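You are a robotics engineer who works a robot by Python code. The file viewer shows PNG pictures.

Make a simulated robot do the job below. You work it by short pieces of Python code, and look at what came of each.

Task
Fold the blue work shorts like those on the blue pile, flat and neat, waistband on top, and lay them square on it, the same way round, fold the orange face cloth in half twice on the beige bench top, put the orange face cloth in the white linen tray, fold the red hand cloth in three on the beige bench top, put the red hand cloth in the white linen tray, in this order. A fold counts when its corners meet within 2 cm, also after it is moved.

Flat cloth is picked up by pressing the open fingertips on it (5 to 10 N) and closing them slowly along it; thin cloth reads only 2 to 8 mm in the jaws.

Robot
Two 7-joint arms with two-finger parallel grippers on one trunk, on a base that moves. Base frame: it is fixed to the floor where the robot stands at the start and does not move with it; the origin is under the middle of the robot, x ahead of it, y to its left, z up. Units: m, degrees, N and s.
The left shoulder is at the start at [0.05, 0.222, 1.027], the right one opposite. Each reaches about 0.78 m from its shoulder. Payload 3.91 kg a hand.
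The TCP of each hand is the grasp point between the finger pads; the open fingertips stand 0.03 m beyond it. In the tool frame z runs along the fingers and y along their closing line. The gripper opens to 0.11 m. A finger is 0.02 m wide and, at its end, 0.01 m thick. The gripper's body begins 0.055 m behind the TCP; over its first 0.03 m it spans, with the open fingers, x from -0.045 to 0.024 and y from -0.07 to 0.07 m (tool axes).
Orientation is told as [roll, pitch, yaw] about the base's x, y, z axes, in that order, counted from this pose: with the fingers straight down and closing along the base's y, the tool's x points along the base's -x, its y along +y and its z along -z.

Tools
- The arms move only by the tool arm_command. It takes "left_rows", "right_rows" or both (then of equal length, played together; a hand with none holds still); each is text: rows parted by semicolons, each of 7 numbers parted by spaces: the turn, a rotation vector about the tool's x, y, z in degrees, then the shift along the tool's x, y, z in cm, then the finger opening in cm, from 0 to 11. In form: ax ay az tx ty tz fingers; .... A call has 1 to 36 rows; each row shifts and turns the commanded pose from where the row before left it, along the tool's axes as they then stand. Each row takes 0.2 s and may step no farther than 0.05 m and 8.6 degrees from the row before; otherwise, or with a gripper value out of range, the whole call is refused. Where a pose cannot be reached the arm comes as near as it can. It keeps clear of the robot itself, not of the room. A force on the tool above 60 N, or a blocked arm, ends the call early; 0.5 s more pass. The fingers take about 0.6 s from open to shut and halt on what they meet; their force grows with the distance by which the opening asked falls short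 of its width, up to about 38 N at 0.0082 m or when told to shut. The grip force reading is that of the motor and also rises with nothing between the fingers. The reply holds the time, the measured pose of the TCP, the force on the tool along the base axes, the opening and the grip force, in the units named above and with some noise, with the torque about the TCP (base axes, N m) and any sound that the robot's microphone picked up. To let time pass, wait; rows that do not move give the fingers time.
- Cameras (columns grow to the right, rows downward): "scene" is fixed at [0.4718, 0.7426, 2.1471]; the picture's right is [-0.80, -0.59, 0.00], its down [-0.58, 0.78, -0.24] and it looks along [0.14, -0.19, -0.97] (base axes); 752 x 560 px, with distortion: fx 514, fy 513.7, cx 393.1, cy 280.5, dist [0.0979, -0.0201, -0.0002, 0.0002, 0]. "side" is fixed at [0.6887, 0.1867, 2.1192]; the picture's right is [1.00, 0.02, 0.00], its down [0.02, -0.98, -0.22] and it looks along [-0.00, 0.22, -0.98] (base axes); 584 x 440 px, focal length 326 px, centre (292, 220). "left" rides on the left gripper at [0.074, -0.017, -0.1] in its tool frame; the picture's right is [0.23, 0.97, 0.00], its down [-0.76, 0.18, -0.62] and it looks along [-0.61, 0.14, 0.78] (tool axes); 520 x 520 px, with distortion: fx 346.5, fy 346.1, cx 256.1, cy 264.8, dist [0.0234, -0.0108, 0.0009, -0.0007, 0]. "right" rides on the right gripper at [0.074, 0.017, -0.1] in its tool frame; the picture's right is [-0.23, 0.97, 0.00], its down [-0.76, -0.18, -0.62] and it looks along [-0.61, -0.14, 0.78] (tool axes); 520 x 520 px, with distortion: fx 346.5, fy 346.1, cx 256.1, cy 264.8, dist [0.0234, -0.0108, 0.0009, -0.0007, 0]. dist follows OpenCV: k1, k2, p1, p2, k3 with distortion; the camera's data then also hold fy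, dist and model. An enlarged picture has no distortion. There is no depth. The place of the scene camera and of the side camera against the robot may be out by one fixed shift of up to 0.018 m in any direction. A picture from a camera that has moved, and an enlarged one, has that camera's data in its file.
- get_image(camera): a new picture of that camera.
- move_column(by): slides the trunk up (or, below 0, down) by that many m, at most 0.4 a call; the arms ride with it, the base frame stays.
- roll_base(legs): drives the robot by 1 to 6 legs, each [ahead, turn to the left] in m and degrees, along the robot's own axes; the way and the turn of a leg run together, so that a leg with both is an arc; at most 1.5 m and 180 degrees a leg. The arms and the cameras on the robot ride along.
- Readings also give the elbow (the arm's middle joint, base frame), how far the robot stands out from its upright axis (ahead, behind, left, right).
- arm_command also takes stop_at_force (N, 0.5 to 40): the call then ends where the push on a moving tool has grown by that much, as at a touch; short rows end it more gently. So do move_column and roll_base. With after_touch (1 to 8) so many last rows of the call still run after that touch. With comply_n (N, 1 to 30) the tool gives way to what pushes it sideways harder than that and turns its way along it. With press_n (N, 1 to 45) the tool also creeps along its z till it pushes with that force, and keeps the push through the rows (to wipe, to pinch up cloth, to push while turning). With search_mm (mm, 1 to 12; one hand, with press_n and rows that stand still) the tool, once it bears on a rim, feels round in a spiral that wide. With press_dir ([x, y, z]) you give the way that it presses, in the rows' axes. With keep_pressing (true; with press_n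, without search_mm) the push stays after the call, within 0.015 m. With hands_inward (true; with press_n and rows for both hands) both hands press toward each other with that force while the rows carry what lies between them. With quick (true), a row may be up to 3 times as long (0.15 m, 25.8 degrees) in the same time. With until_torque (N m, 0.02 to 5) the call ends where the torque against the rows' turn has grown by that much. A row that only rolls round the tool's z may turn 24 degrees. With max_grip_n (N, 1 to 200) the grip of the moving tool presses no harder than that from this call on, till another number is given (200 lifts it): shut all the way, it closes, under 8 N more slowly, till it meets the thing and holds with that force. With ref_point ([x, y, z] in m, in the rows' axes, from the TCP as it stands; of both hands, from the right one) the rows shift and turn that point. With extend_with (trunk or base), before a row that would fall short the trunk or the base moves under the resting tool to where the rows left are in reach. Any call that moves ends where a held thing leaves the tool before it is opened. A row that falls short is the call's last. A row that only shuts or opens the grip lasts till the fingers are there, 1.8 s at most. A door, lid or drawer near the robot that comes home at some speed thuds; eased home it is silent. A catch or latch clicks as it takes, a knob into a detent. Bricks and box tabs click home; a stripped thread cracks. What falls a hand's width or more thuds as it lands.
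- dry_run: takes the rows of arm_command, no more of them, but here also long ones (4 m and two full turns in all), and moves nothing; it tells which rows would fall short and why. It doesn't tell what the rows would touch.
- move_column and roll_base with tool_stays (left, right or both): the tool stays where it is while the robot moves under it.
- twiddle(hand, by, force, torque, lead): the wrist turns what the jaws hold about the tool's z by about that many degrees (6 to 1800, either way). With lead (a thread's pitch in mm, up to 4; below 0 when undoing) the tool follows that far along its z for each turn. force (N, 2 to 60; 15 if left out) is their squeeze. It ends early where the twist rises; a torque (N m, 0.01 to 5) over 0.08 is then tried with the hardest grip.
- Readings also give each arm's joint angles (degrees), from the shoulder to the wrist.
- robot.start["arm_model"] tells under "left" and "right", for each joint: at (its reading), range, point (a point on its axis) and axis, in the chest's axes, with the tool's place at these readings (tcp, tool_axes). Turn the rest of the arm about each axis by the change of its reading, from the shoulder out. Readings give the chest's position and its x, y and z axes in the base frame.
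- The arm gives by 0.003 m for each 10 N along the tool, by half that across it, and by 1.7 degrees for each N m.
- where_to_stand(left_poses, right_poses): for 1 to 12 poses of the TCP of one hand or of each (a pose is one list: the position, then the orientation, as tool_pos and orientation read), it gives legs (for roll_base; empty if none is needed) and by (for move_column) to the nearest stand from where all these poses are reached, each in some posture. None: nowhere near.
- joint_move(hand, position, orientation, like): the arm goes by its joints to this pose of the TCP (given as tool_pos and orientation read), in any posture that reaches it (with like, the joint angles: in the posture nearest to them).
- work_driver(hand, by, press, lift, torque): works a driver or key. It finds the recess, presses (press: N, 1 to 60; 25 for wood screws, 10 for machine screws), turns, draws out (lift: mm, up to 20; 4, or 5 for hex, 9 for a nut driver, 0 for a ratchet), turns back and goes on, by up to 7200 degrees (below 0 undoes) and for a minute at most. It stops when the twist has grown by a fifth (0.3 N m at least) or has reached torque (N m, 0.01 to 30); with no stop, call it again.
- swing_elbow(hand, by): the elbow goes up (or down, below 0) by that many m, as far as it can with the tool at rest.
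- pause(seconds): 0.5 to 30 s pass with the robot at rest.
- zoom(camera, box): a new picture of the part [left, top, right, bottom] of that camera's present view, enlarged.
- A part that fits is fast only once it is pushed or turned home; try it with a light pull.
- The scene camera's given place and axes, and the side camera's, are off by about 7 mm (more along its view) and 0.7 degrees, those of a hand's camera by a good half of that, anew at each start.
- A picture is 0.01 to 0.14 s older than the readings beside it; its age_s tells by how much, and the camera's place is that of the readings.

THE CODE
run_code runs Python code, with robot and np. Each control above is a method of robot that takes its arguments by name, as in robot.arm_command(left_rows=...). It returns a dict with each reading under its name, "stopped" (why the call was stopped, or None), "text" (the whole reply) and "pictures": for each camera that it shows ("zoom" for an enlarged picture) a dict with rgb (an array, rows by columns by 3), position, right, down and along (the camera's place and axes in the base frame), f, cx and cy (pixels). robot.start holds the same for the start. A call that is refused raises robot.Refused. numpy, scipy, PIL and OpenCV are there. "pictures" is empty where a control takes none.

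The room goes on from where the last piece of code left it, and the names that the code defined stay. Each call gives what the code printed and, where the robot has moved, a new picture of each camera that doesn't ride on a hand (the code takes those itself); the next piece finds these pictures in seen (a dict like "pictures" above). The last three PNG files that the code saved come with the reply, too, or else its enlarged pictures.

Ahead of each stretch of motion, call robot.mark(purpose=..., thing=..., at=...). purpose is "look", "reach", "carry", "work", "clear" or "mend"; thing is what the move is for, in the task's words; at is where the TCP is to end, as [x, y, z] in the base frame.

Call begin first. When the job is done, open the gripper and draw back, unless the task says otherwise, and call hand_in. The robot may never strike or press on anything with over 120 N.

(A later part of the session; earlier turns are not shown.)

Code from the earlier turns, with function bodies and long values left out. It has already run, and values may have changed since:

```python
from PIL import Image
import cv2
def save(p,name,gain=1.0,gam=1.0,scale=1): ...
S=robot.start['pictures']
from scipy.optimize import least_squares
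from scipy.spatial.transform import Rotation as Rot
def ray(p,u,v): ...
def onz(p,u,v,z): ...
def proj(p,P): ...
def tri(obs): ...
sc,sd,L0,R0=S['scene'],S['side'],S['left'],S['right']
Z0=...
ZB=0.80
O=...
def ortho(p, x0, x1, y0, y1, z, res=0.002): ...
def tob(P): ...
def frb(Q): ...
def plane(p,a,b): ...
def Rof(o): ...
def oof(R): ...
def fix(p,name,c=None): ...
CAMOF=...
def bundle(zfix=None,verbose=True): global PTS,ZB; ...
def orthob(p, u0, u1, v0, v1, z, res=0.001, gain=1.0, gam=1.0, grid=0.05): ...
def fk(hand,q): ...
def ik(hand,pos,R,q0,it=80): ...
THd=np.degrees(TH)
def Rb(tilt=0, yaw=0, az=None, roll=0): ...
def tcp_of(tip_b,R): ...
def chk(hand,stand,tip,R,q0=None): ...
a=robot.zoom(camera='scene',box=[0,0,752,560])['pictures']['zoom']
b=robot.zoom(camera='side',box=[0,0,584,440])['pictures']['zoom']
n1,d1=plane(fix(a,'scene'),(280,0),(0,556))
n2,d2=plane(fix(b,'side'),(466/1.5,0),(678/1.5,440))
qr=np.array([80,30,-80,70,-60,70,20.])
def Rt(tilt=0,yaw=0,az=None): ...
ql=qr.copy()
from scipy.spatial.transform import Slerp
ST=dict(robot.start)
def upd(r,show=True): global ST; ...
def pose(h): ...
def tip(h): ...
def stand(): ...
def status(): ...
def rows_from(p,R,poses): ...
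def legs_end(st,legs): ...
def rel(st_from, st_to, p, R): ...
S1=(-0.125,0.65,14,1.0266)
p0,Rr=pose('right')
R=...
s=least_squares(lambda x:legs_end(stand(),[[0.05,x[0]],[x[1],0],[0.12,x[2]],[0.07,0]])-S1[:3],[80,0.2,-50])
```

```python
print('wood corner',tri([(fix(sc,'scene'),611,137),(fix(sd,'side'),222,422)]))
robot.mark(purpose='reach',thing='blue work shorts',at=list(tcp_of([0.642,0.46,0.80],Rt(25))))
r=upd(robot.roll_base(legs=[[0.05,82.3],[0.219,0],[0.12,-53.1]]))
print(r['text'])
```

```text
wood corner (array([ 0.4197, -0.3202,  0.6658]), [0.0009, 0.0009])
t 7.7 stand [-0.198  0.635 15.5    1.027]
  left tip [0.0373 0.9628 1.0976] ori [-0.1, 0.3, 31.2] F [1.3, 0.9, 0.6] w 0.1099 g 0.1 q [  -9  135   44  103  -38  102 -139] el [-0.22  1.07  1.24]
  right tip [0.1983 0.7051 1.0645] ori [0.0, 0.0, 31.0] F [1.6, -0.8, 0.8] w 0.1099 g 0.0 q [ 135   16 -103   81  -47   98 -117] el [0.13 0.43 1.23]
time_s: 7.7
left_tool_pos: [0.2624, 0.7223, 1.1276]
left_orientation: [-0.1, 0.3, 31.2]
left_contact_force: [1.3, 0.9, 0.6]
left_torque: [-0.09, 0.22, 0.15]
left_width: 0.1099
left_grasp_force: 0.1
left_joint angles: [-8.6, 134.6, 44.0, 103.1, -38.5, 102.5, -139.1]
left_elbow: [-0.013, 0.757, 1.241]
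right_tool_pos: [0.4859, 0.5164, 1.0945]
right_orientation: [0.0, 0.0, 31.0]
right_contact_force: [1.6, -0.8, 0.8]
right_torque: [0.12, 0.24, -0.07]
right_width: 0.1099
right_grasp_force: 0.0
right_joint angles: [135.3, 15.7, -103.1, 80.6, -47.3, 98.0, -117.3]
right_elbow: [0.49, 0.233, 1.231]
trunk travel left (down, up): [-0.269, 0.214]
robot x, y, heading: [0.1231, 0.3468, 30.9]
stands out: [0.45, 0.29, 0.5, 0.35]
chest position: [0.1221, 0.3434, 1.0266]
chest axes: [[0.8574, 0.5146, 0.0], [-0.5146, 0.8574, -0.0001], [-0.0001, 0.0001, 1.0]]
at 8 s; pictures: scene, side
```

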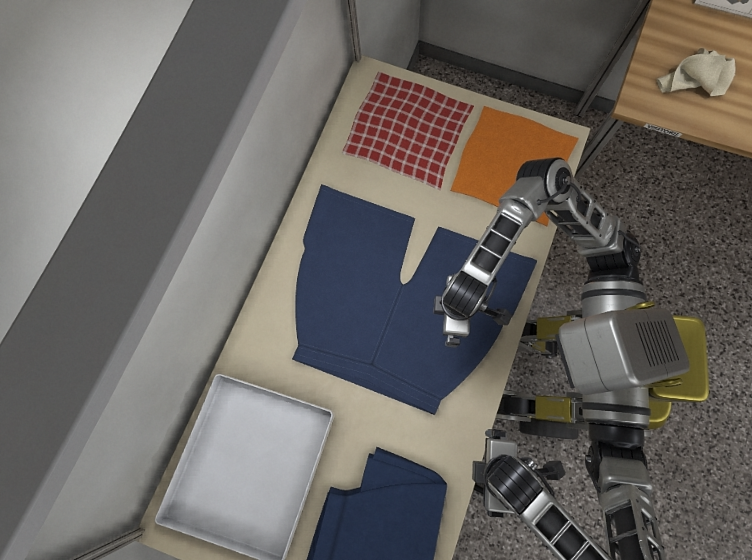

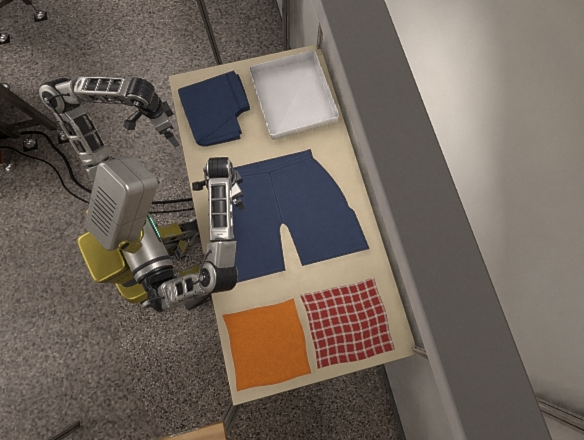

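```python
def cam(name):
    p=robot.get_image(camera=name)['pictures'][name];return p
def zm(name,box): return robot.zoom(camera=name,box=[int(round(x)) for x in box])['pictures']['zoom']
L1=cam('left');R1=cam('right')
Image.fromarray(np.hstack([L1['rgb'],R1['rgb']])).resize((1560,780),Image.BICUBIC).save('a.png')
b=zm('side',[90,170,250,310]);c=zm('scene',[480,270,680,460])
for p,n,nm in((b,'b.png','side'),(c,'c.png','scene')):
    im=np.ascontiguousarray((np.clip(p['rgb']/255*1.4,0,1)**0.8*255).astype(np.uint8));im=cv2.resize(im,None,fx=1.5,fy=1.5,interpolation=cv2.INTER_CUBIC)
    for u in (0,-0.05,-0.1,-0.15):
        uv=(proj(fix(p,nm),frb([[u,0.42,0.79],[u,0.85,0.79]]))*1.5).astype(int);cv2.line(im,tuple(uv[0]),tuple(uv[1]),(0,255,0),1)
    Image.fromarray(im).save(n)
```

```text
at 8 s; pictures: a.png, b.png, c.png
```

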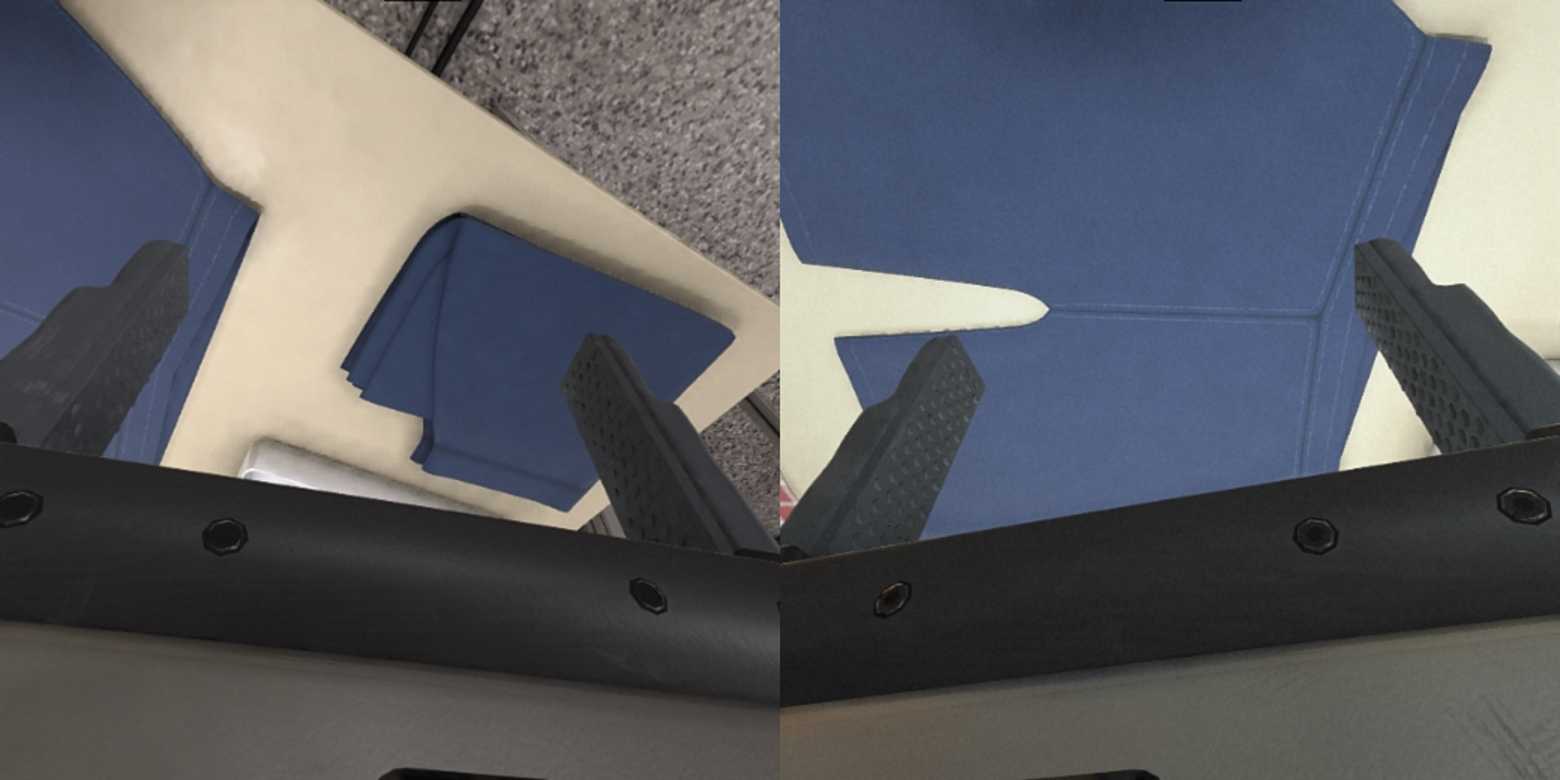

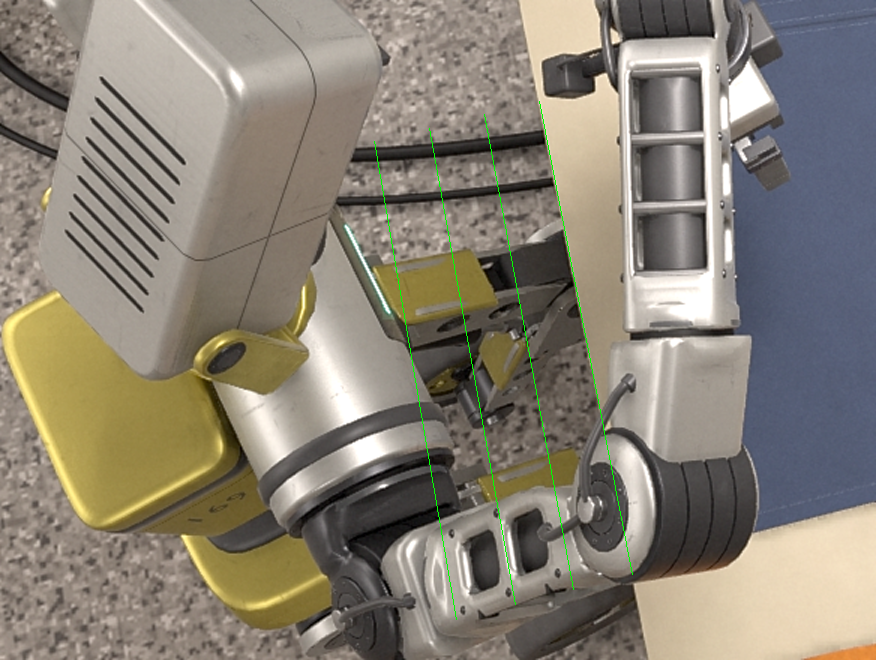

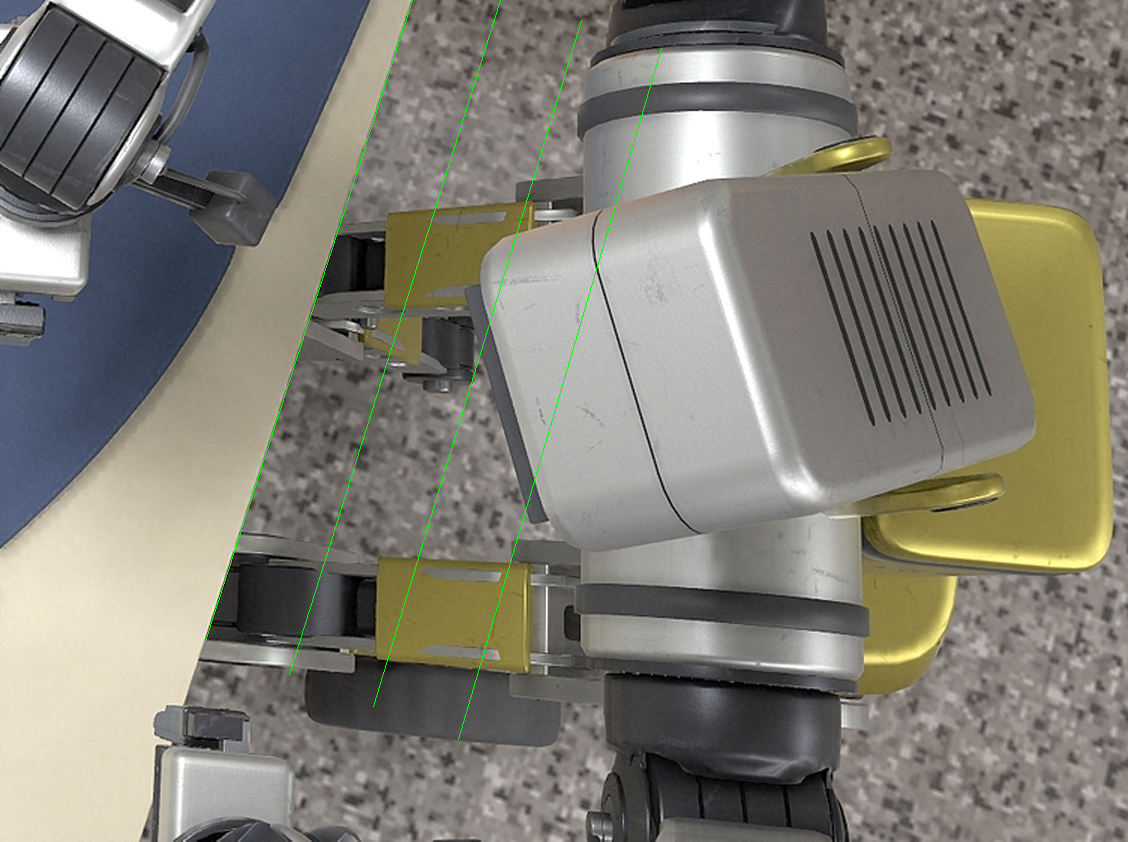

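```python
Z0['L1']=L1;Z0['R1']=R1;CAMOF['L1']='left';CAMOF['R1']='right'
O['w_n']+=[('L1',262/1.5,208/1.5),('R1',(1491-780)/1.5,46/1.5)]
O['crotch'].append(('R1',(1050-780)/1.5,310/1.5));O['h_ni'].append(('R1',(801-780)/1.5,263/1.5));O['h_fi'].append(('R1',(835-780)/1.5,338/1.5))
O['p_w'].append(('L1',422/1.5,470/1.5));O['p_h1'].append(('L1',361/1.5,399/1.5))
O['p_wl']=[('L1',569/1.5,513/1.5),('zp',504/1.5,63/1.5)];O['p_fl']=[('L1',735/1.5,335/1.5),('zp',95/1.5,203/1.5)]
bundle()
r=upd(robot.roll_base(legs=[[0.075,-1.5]]))
assert not r['stopped']
R=Rt(25)
for h,tp in (('right',[0.585,0.46,0.905]),('left',[0.47,0.875,0.905])):
    q=chk(h,stand(),tp,R,qr);print(q)
    robot.mark(purpose='reach',thing='blue work shorts',at=list(tcp_of(tp,R)))
    r=upd(robot.joint_move(hand=h,position=list(tcp_of(tp,R)),orientation=list(oof(R)),like=list(q[0])))
    assert not r['stopped']
L2=cam('left');R2=cam('right')
Image.fromarray(np.hstack([L2['rgb'],R2['rgb']])).resize((1560,780),Image.BICUBIC).save('a.png')
```

```text
cost 15.443851463055571 ZB 0.7994709683690518
scene [ 0.009   0.0023 -0.0083] [ 0.2053 -0.5934  0.4377]
side [-0.0008 -0.0019  0.0025] [0.0145 0.1637 0.0215]
left [-0.0011  0.0014 -0.0008] [-0.028  -0.0588  0.0947]
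right [ 0.0017 -0.0011  0.0015] [-0.0004  0.1501  0.3184]
w_n [0.1452 0.9086 0.8031]
w_f [0.54   0.9088 0.8029]
h_no [0.0241 0.4296 0.803 ]
h_ni [0.3064 0.4293 0.8026]
h_fi [0.3764 0.4296 0.8023]
h_fo [0.6584 0.4288 0.8029]
crotch [0.3418 0.6185 0.802 ]
o_nl [0.0266 0.325  0.8018]
o_nr [0.0249 0.0438 0.8031]
o_fr [0.3074 0.0358 0.8025]
o_fl [0.311  0.3171 0.8028]
r_nl [0.3372 0.3256 0.802 ]
r_nr [0.3346 0.0443 0.8024]
r_fr [0.6375 0.0371 0.8021]
r_fl [0.6411 0.3181 0.8019]
b_nr [0.0019 0.0009 0.799 ]
p_w [0.3222 1.1653 0.8234]
p_w2 [0.3277 1.1543 0.8089]
p_h1 [0.2673 1.0596 0.8204]
p_h2 [0.2562 1.0394 0.8186]
p_h3 [0.2678 1.051  0.806 ]
p_h4 [0.2563 1.0316 0.8041]
p_f [0.0699 1.0468 0.8317]
p_wl [0.3003 1.3586 0.8233]
p_fl [0.0369 1.3244 0.8224]
STOPPED: stopped in leg 1: the robot was blocked (the scanner: something stands in the base's way); the commanded pose is now the measured one
t 11.7 stand [-0.138  0.651 14.3    1.027]
  left tip [0.1054 0.9735 1.0977] ori [-0.1, 0.2, 29.9] F [1.0, 1.4, -0.1] w 0.1099 g 0.0 q [  -9  135   44  103  -38  102 -139] el [-0.15  1.09  1.24]
  right tip [0.2606 0.7121 1.0645] ori [0.0, 0.0, 29.7] F [0.3, 0.8, -1.0] w 0.1099 g 0.0 q [ 135   16 -103   81  -47   98 -117] el [0.18 0.44 1.23]
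Traceback (most recent call last):
  File "code14", line 8, in <module>
    assert not r['stopped']
           ^^^^^^^^^^^^^^^^
AssertionError
at 12 s; pictures: scene, side
```

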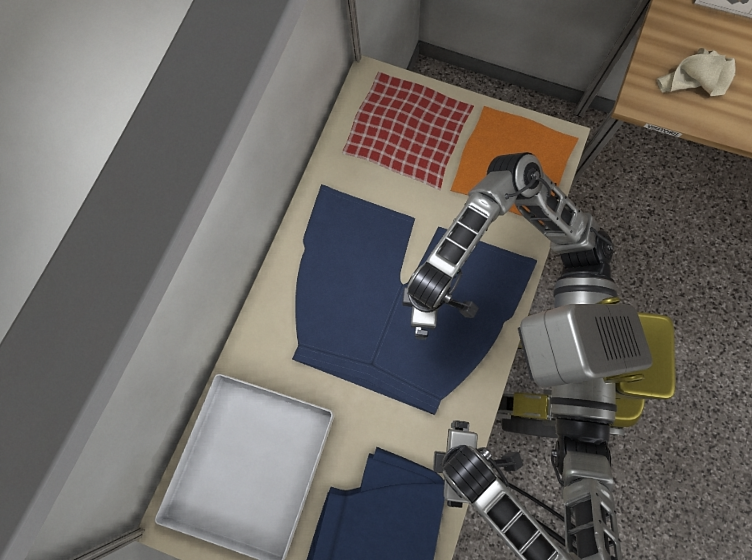

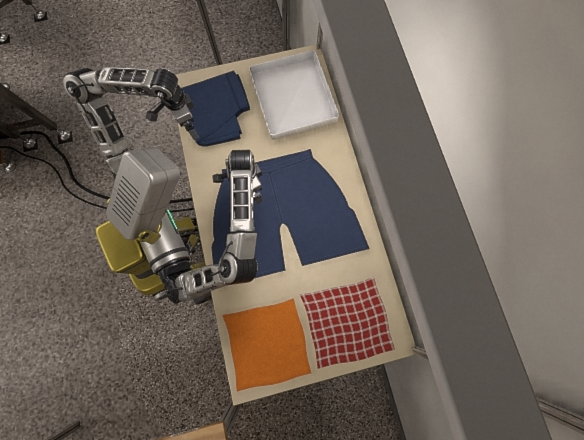

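```python
print(r['text'])
R=Rt(30)
GL=[0.522,0.876,0.801];GR=[0.640,0.461,0.801]
cl,cr=chk('left',stand(),GL,R,qr),chk('right',stand(),GR,R,qr);print(cl,cr)
assert cl[1]<1e-3 and cr[1]<1e-3 and cr[0][3]>22
for h,tp in (('right',[0.585,0.46,0.905]),('left',[0.47,0.875,0.905])):
    q=chk(h,stand(),tp,R,qr);print(q)
    robot.mark(purpose='reach',thing='blue work shorts',at=list(tcp_of(tp,R)))
    r=upd(robot.joint_move(hand=h,position=list(tcp_of(tp,R)),orientation=list(oof(R)),like=list(q[0])))
    assert not r['stopped']
L2=cam('left');R2=cam('right')
Image.fromarray(np.hstack([L2['rgb'],R2['rgb']])).resize((1560,780),Image.BICUBIC).save('a.png')
```

```text
time_s: 11.7
left_tool_pos: [0.3252, 0.7506, 1.1277]
left_orientation: [-0.1, 0.2, 29.9]
left_contact_force: [1.0, 1.4, -0.1]
left_torque: [-0.11, 0.17, -0.01]
left_width: 0.1099
left_grasp_force: 0.0
left_joint angles: [-8.6, 134.6, 44.0, 103.1, -38.5, 102.5, -139.1]
left_elbow: [0.05, 0.792, 1.241]
right_tool_pos: [0.5441, 0.5397, 1.0945]
right_orientation: [0.0, 0.0, 29.7]
right_contact_force: [0.3, 0.8, -1.0]
right_torque: [-0.17, 0.01, -0.19]
right_width: 0.1099
right_grasp_force: 0.0
right_joint angles: [135.3, 15.7, -103.1, 80.6, -47.3, 98.0, -117.3]
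right_elbow: [0.542, 0.256, 1.231]
trunk travel left (down, up): [-0.269, 0.214]
robot x, y, heading: [0.1777, 0.376, 29.7]
stands out: [0.45, 0.29, 0.5, 0.35]
chest position: [0.1764, 0.3751, 1.0266]
chest axes: [[0.8688, 0.4951, 0.0], [-0.4951, 0.8688, 0.0], [0.0, 0.0, 1.0]]
stops so far: 1
stopped in leg 1: the robot was blocked (the scanner: something stands in the base's way); the commanded pose is now the measured one
(array([  90.,    7., -100.,   45.,  -97.,   56.,   28.]), np.float64(0.0), array([0.1403, 0.9687, 1.0232])) (array([ 89.,  32., -97.,  39., -97.,  57.,  25.]), np.float64(0.0002), array([0.255 , 0.3762, 1.0178]))
(array([ 101.,   45.,  -96.,   66., -101.,   70.,   37.]), np.float64(0.0), array([0.2281, 0.3127, 1.0688]))
t 15.4 stand [-0.138  0.651 14.3    1.027]
  left tip [0.1054 0.9735 1.0977] ori [-0.1, 0.2, 29.9] F [1.4, 0.5, 0.2] w 0.1099 g 0.1 q [  -9  134   44  103  -38  102 -139] el [-0.15  1.09  1.24]
  right tip [0.5853 0.46   0.905 ] ori [0.0, 29.9, -164.6] F [-0.9, 0.5, 0.3] w 0.1099 g 0.1 q [ 100   45  -95   65 -102   71   37] el [0.23 0.31 1.07]
(array([102.,  18., -97.,  68., -96.,  67.,  38.]), np.float64(0.0001), array([0.1112, 1.0215, 1.0855]))
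t 19.9 stand [-0.138  0.651 14.3    1.026]
  left tip [0.4701 0.8753 0.905 ] ori [0.2, 30.1, -164.4] F [-0.3, 1.9, -1.0] w 0.1099 g 0.1 q [101  19 -95  68 -98  68  38] el [0.11 1.02 1.08]
  right tip [0.5853 0.4603 0.905 ] ori [0.0, 30.0, -164.5] F [2.6, 0.3, -0.2] w 0.1099 g 0.0 q [ 100   45  -95   65 -102   71   37] el [0.23 0.31 1.07]
at 20 s; pictures: scene, side, a.png
```

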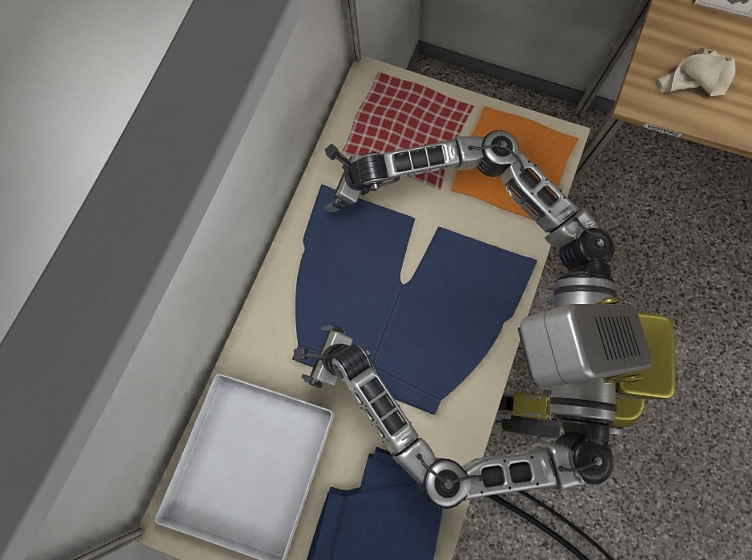

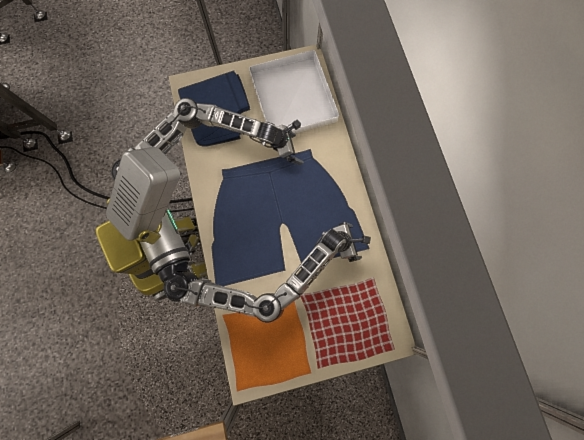

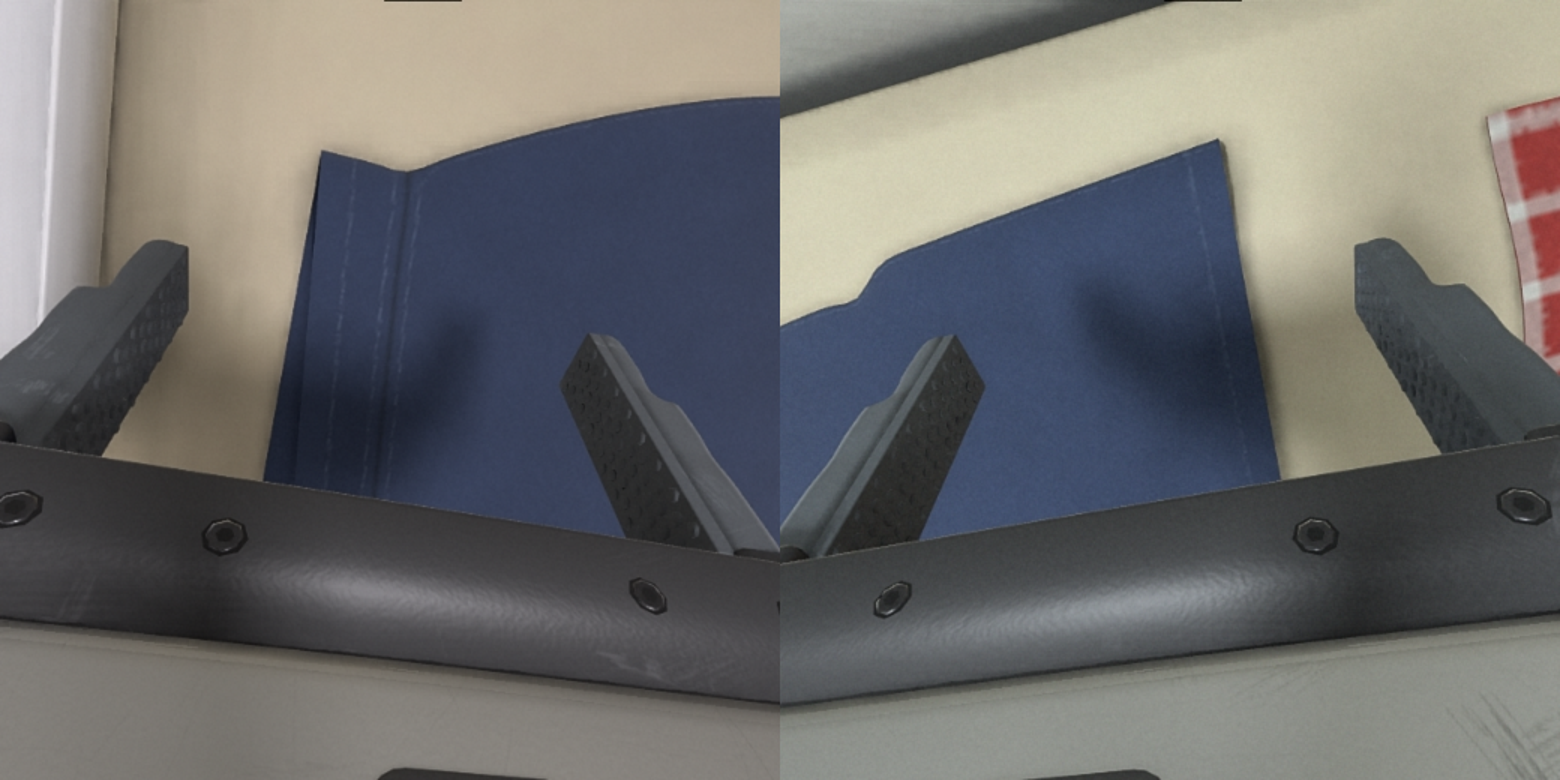

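```python
print(tob(onz(fix(L2,'left'),322/1.5,150/1.5,ZB+0.003)),tob(onz(fix(R2,'right'),(1218-780)/1.5,139/1.5,ZB+0.003)),tob(onz(fix(R2,'right'),(1486-780)/1.5,116/1.5,ZB+0.002)))
a=zm('left',[150,70,300,220]);b=zm('right',[230,60,380,210])
Image.fromarray(np.hstack([(np.clip(x['rgb']/255*1.5,0,1)**0.8*255).astype(np.uint8) for x in (a,b)])).resize((1560,780),Image.BICUBIC).save('a.png')
Z0['L2']=L2;Z0['R2']=R2;CAMOF['L2']='left';CAMOF['R2']='right'
O['w_f'].append(('L2',322/1.5,150/1.5));O['h_fo'].append(('R2',(1218-780)/1.5,139/1.5));O['r_fl'].append(('R2',(1486-780)/1.5,116/1.5))
bundle()
# fingertip check
for h,p,uv in(('left',L2,[(189,246),(189,306),(590,333),(560,385)]),('right',R2,[(1355-780,245),(1355-780,304),(955-780,334),(986-780,386)])):
    P,R_=pose(h)
    print(h,[(proj(fix(p,h),P+R_@[x,y,0.03])[0]*1.5).round() for y in(-0.055,0.055) for x in(0.01,-0.01)],uv)
```

```text
[0.5379 0.9071 0.8025] [0.6589 0.4295 0.8025] [0.6415 0.3186 0.8015]
cost 16.26388745782858 ZB 0.7996197202346368
scene [ 0.0092  0.0032 -0.0073] [ 0.2372 -0.5867  0.3828]
side [-0.0007 -0.0023  0.0029] [-0.0026  0.1443 -0.0304]
left [-0.0019  0.0004 -0.0013] [-0.0994  0.008   0.0451]
right [ 0.0022 -0.0006  0.0015] [0.0464 0.1026 0.2949]
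w_n [0.1451 0.9083 0.8037]
w_f [0.5386 0.9081 0.8029]
h_no [0.0238 0.4292 0.8029]
h_ni [0.3062 0.4293 0.8028]
h_fi [0.3762 0.4297 0.8026]
h_fo [0.6583 0.4293 0.8031]
crotch [0.3416 0.6185 0.8022]
o_nl [0.0265 0.3248 0.8021]
o_nr [0.0251 0.0437 0.8031]
o_fr [0.3076 0.0359 0.8026]
o_fl [0.3108 0.3171 0.8029]
r_nl [0.3371 0.3256 0.8022]
r_nr [0.3347 0.0445 0.8026]
r_fr [0.6375 0.0376 0.8023]
r_fl [0.6411 0.3186 0.8019]
b_nr [0.0021 0.0007 0.7991]
p_w [0.3213 1.1646 0.8242]
p_w2 [0.3268 1.1536 0.8096]
p_h1 [0.2666 1.059  0.8211]
p_h2 [0.2555 1.0389 0.8192]
p_h3 [0.267  1.0504 0.8067]
p_h4 [0.2556 1.031  0.8047]
p_f [0.0695 1.046  0.8324]
p_wl [0.2992 1.3576 0.8241]
p_fl [0.036  1.3234 0.8229]
left [array([194., 240.]), array([194., 307.]), array([585., 324.]), array([555., 378.])] [(189, 246), (189, 306), (590, 333), (560, 385)]
right [array([177., 328.]), array([208., 382.]), array([574., 241.]), array([575., 309.])] [(575, 245), (575, 304), (175, 334), (206, 386)]
at 20 s; pictures: a.png
```

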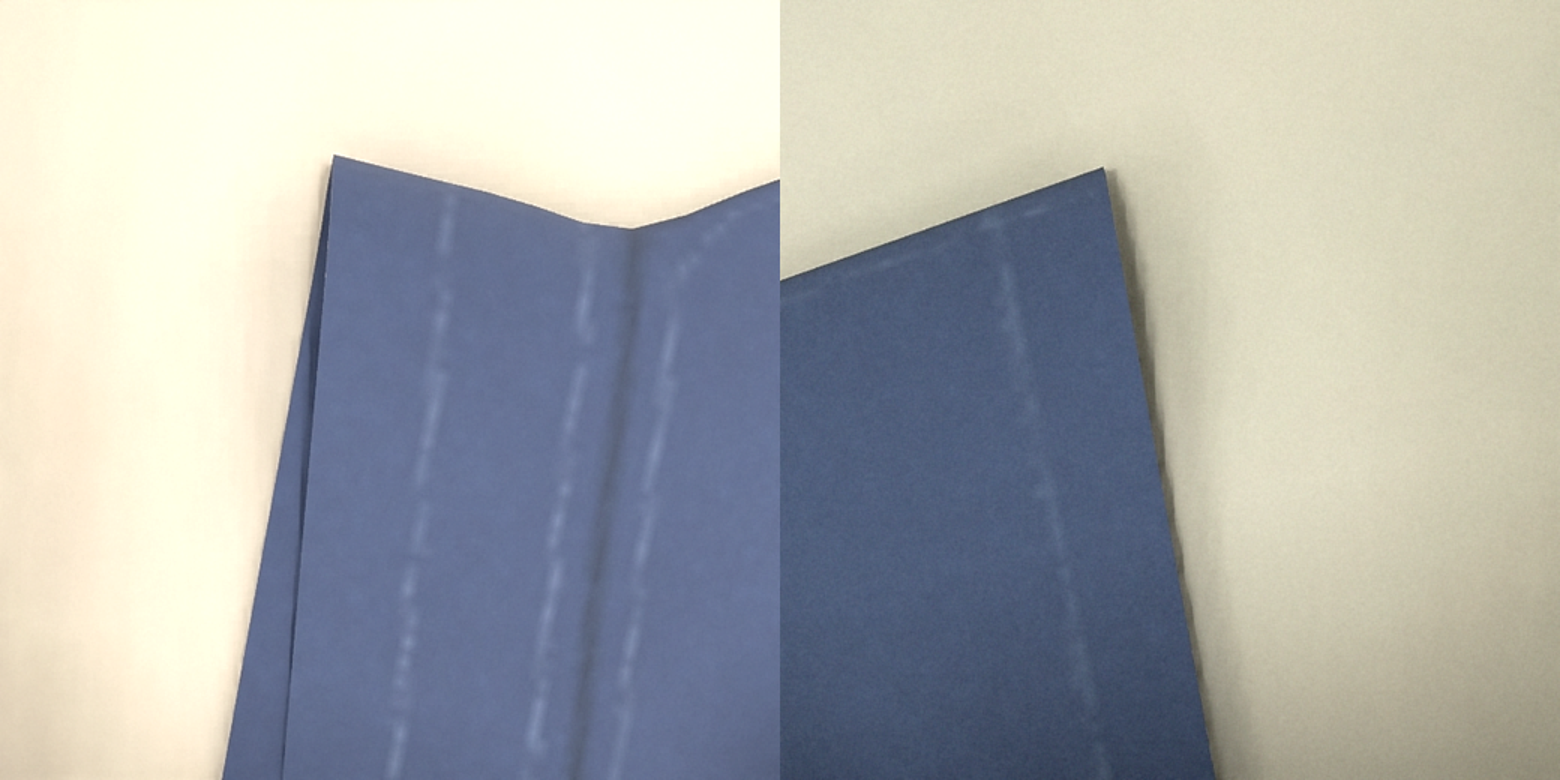

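```python
from scipy.interpolate import PchipInterpolator
ZB=0.800
def traj(h,keys,n):
    # keys: (fraction, tip in bench frame, R, opening); smooth through them in n rows
    p0,Rr=pose(h);w0=WCMD[h]
    s=[0]+[k[0] for k in keys];T=np.array([tip(h)]+[k[1] for k in keys],float)
    Rs=Rot.from_matrix([Rr]+[k[2] for k in keys]);W=[w0]+[k[3] for k in keys]
    x=np.arange(1,n+1)/n;x=0.5*x+0.5*(0.5-0.5*np.cos(np.pi*x));x=np.clip(x,0,1)
    Tp=PchipInterpolator(s,T)(x);Rp=Slerp(s,Rs)(x).as_matrix();Wp=np.interp(x,s,W)
    return [(tcp_of(t,R),R,w) for t,R,w in zip(Tp,Rp,Wp)]
WCMD={'left':0.11,'right':0.11}
def steps(h,ps):
    p,R=pose(h);m=[0,0]
    for p2,R2,w in ps:
        m=[max(m[0],np.linalg.norm(p2-p)),max(m[1],np.degrees(Rot.from_matrix(R.T@R2).magnitude()))];p,R=p2,R2
    return m
def run(P,dry=True,only_dry=False,show=True,**kw):
    rows={h+'_rows':rows_from(*pose(h),ps) for h,ps in P.items()}
    if dry:
        t=robot.dry_run(**rows)['text']
        if only_dry or 'every row is in reach' not in t:
            print('DRY:',t,{h:np.round(steps(h,ps),3) for h,ps in P.items()})
            if only_dry: return
            raise RuntimeError('not in reach')
    r=robot.arm_command(**rows,**kw)
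    for h,ps in P.items(): WCMD[h]=ps[-1][2]
    return upd(r,show)
def go(K,n=None,speed=0.035,**kw):
    if n is None:
        for n in range(2,37):
            m=np.max([steps(h,traj(h,k,n)) for h,k in K.items()],axis=0)
            if m[0]<=speed and m[1]<=8.0: break
    return run({h:traj(h,k,n) for h,k in K.items()},**kw)
def down_dir(h): return [float(x) for x in pose(h)[1].T@[0,0,-1.]]
def still(h,n,w=None):
    p,R=pose(h);return [(p,R,WCMD[h] if w is None else w)]*n
def hands(name='a.png',gain=1.2):
    global HL,HR
    HL=cam('left');HR=cam('right')
    Image.fromarray((np.clip(np.hstack([HL['rgb'][:400],HR['rgb'][:400]])/255*gain,0,1)**0.85*255).astype(np.uint8)).resize((1560,600),Image.BICUBIC).save(name)
R=Rt(30)
GL=np.array([0.530,0.876,0.814]);GR=np.array([0.648,0.461,0.814])
robot.mark(purpose='reach',thing='blue work shorts',at=list(tcp_of(GR,R)))
go({'left':[(0.7,GL+[-0.008,0,0.028],R,0.04),(1,GL,R,0.04)],'right':[(0.7,GR+[-0.008,0,0.028],R,0.04),(1,GR,R,0.04)]},n=7)
r=run({h:still(h,6) for h in('left','right')},dry=False,press_n=7,press_dir=down_dir('right'))
print(r['text'][-400:])
hands()
```

```text
t 21.7 stand [-0.138  0.651 14.3    1.026]
  left tip [0.5293 0.875  0.8135] ori [-0.1, 29.8, -164.6] F [1.0, 2.1, 0.0] w 0.04 g 0.1 q [ 90   5 -96  40 -98  58  24] el [0.14 0.96 1.02]
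  right tip [0.6472 0.4608 0.8145] ori [-0.1, 29.8, -164.9] F [1.5, 1.3, 1.8] w 0.04 g 0.0 q [ 89  29 -93  33 -98  59  22] el [0.26 0.39 1.02]
t 23.0 stand [-0.139  0.651 14.3    1.026]
  left tip [0.5297 0.8753 0.8063] ori [-0.2, 30.2, -164.7] F [0.0, 2.0, 7.4] w 0.0398 g 0.0 q [ 89   4 -96  39 -98  57  24] el [0.14 0.96 1.02]
  right tip [0.6473 0.4603 0.8075] ori [0.0, 30.1, -164.9] F [0.9, 2.1, 4.5] w 0.04 g 0.1 q [ 88  29 -93  33 -98  58  22] el [0.26 0.39 1.01]
t joints allow a turn about the tool's z of: [190.0, -150.0]
right joints allow a turn about the tool's z of: [150.0, -190.0]
trunk travel left (down, up): [-0.269, 0.214]
robot x, y, heading: [0.1777, 0.376, 29.7]
stands out: [0.73, 0.29, 0.29, 0.43]
chest position: [0.1755, 0.3748, 1.0265]
chest axes: [[0.8688, 0.4951, 0.0013], [-0.4951, 0.8688, -0.0002], [-0.0012, -0.0005, 1.0]]
stops so far: 1
at 23 s; pictures: scene, side, a.png
```

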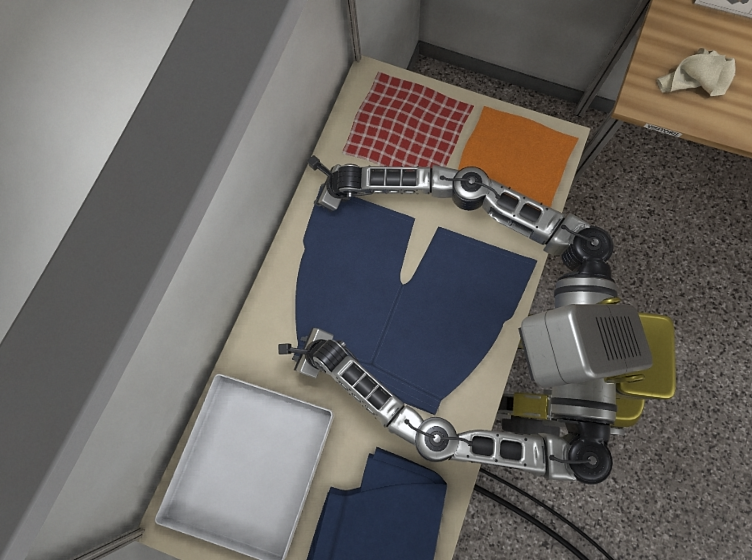

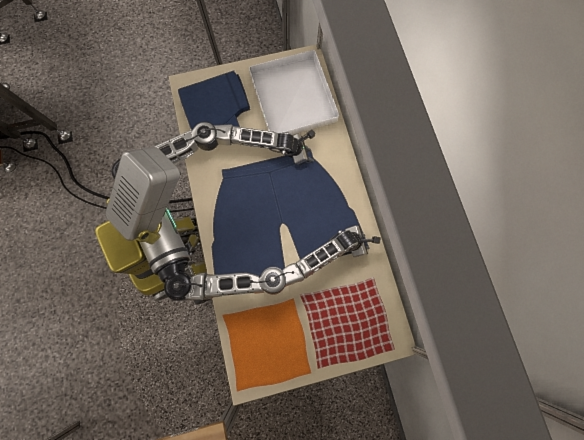

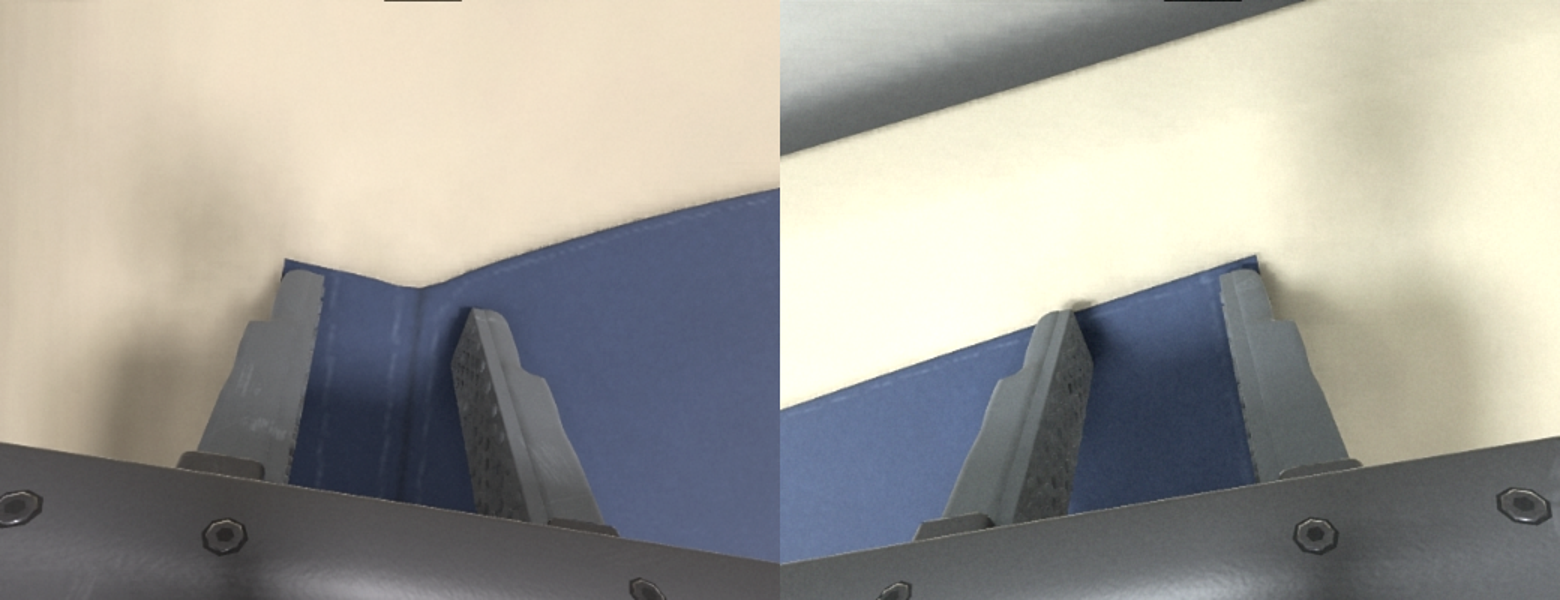

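```python
def pinch(shift,n=9,pre=3,force=7,wend=0.0,**kw):
    P={}
    for h,s in shift.items():
        p,R=pose(h);w0=WCMD[h];d=frb(np.array(s,float))-frb(np.zeros(3))
        P[h]=still(h,pre)+[(p+d*i/n,R,max(wend,w0+(0.004-w0)*i/n)) for i in range(1,n+1)]+[(p+d,R,wend)]*2
    return run(P,dry=False,press_n=force,press_dir=down_dir(list(shift)[0]),**kw)
robot.mark(purpose='reach',thing='blue work shorts',at=list(pose('right')[0]))
r=pinch({'left':[0,-0.015,0],'right':[0,0.015,0]},force=8)
hands()
```

```text
t 30.8 stand [-0.139  0.651 14.3    1.026]
  left tip [0.5296 0.8622 0.8066] ori [-0.3, 30.7, -164.6] F [0.0, 4.1, 8.2] w 0.0044 g 10.2 q [ 89   4 -97  40 -99  57  27] el [0.14 0.95 1.02]
  right tip [0.6474 0.4756 0.8075] ori [0.1, 30.5, -164.9] F [1.8, 0.1, 8.1] w 0.0035 g 38.2 q [ 88  28 -93  33 -99  58  24] el [0.26 0.4  1.01]
at 31 s; pictures: scene, side, a.png
```

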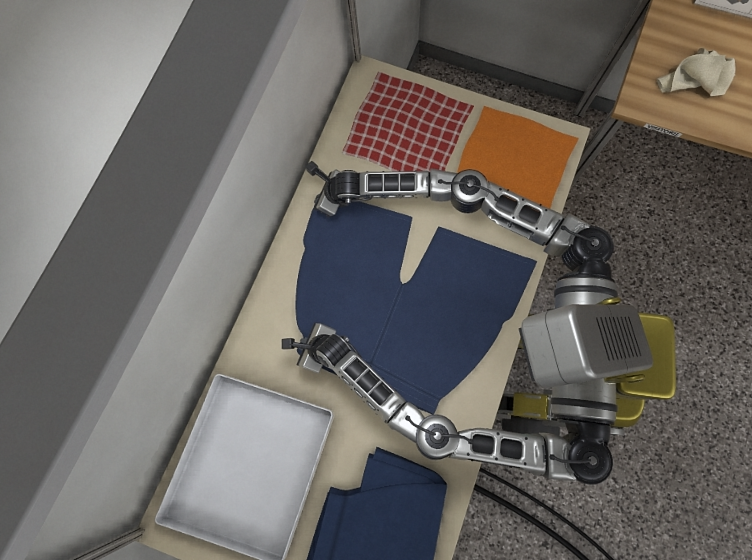

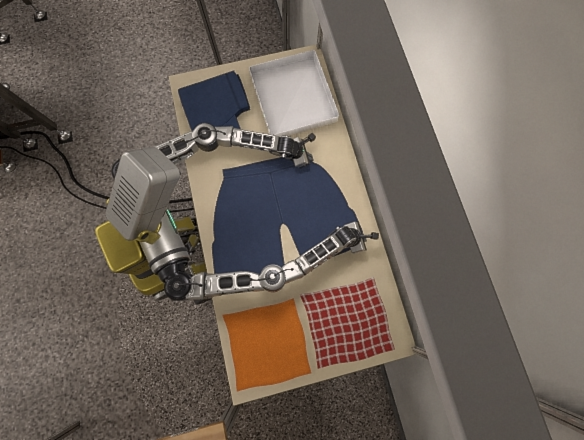

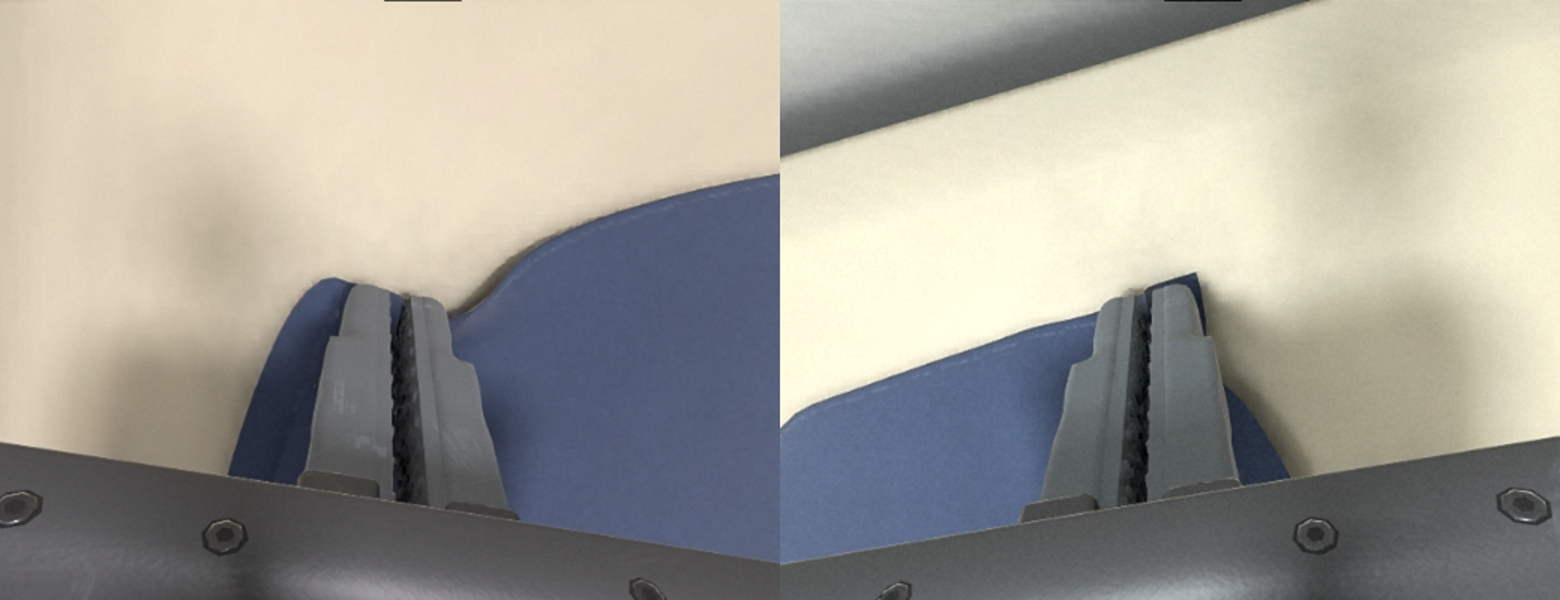

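```python
def views(u0,u1,v0,v1,z=0.803,res=0.001,name='b.png',gain=1.5,cams=('side','scene')):
    ims=[];global VP
    VP={}
    for nm in cams:
        uv=proj(fix(S[nm],nm),frb([[u,v,z] for u in(u0,u1) for v in(v0,v1)]))
        H,W=S[nm]['rgb'].shape[:2]
        box=[max(0,uv[:,0].min()),max(0,uv[:,1].min()),min(W,uv[:,0].max()),min(H,uv[:,1].max())]
        p=fix(zm(nm,box),nm);VP[nm]=p
        ims.append(orthob(p,u0,u1,v0,v1,z,res,gain,0.8))
    Image.fromarray(np.hstack(ims)).save(name)
robot.mark(purpose='work',thing='blue work shorts',at=list(tcp_of([0.50,0.476,0.99],Rt(32))))
go({'left':[(0.4,[0.512,0.862,0.855],Rt(30),0),(1,[0.44,0.862,0.925],Rt(32),0)],
    'right':[(0.4,[0.612,0.476,0.885],Rt(30),0),(1,[0.50,0.476,0.995],Rt(32),0)]},n=11)
hands();views(-0.03,0.72,0.36,0.98)
```

```text
t 33.5 stand [-0.137  0.651 14.3    1.026]
  left tip [0.4417 0.8604 0.9207] ori [0.2, 31.1, -164.8] F [2.1, 0.7, -1.8] w 0.003 g 5.7 q [103  22 -94  78 -99  70  44] el [0.1  1.04 1.09]
  right tip [0.5015 0.4753 0.9918] ori [-0.2, 31.4, -164.4] F [1.7, 0.5, 0.5] w 0.0035 g 38.1 q [ 110   53  -90   88 -102   86   48] el [0.2  0.27 1.09]
at 34 s; pictures: scene, side, a.png, b.png
```

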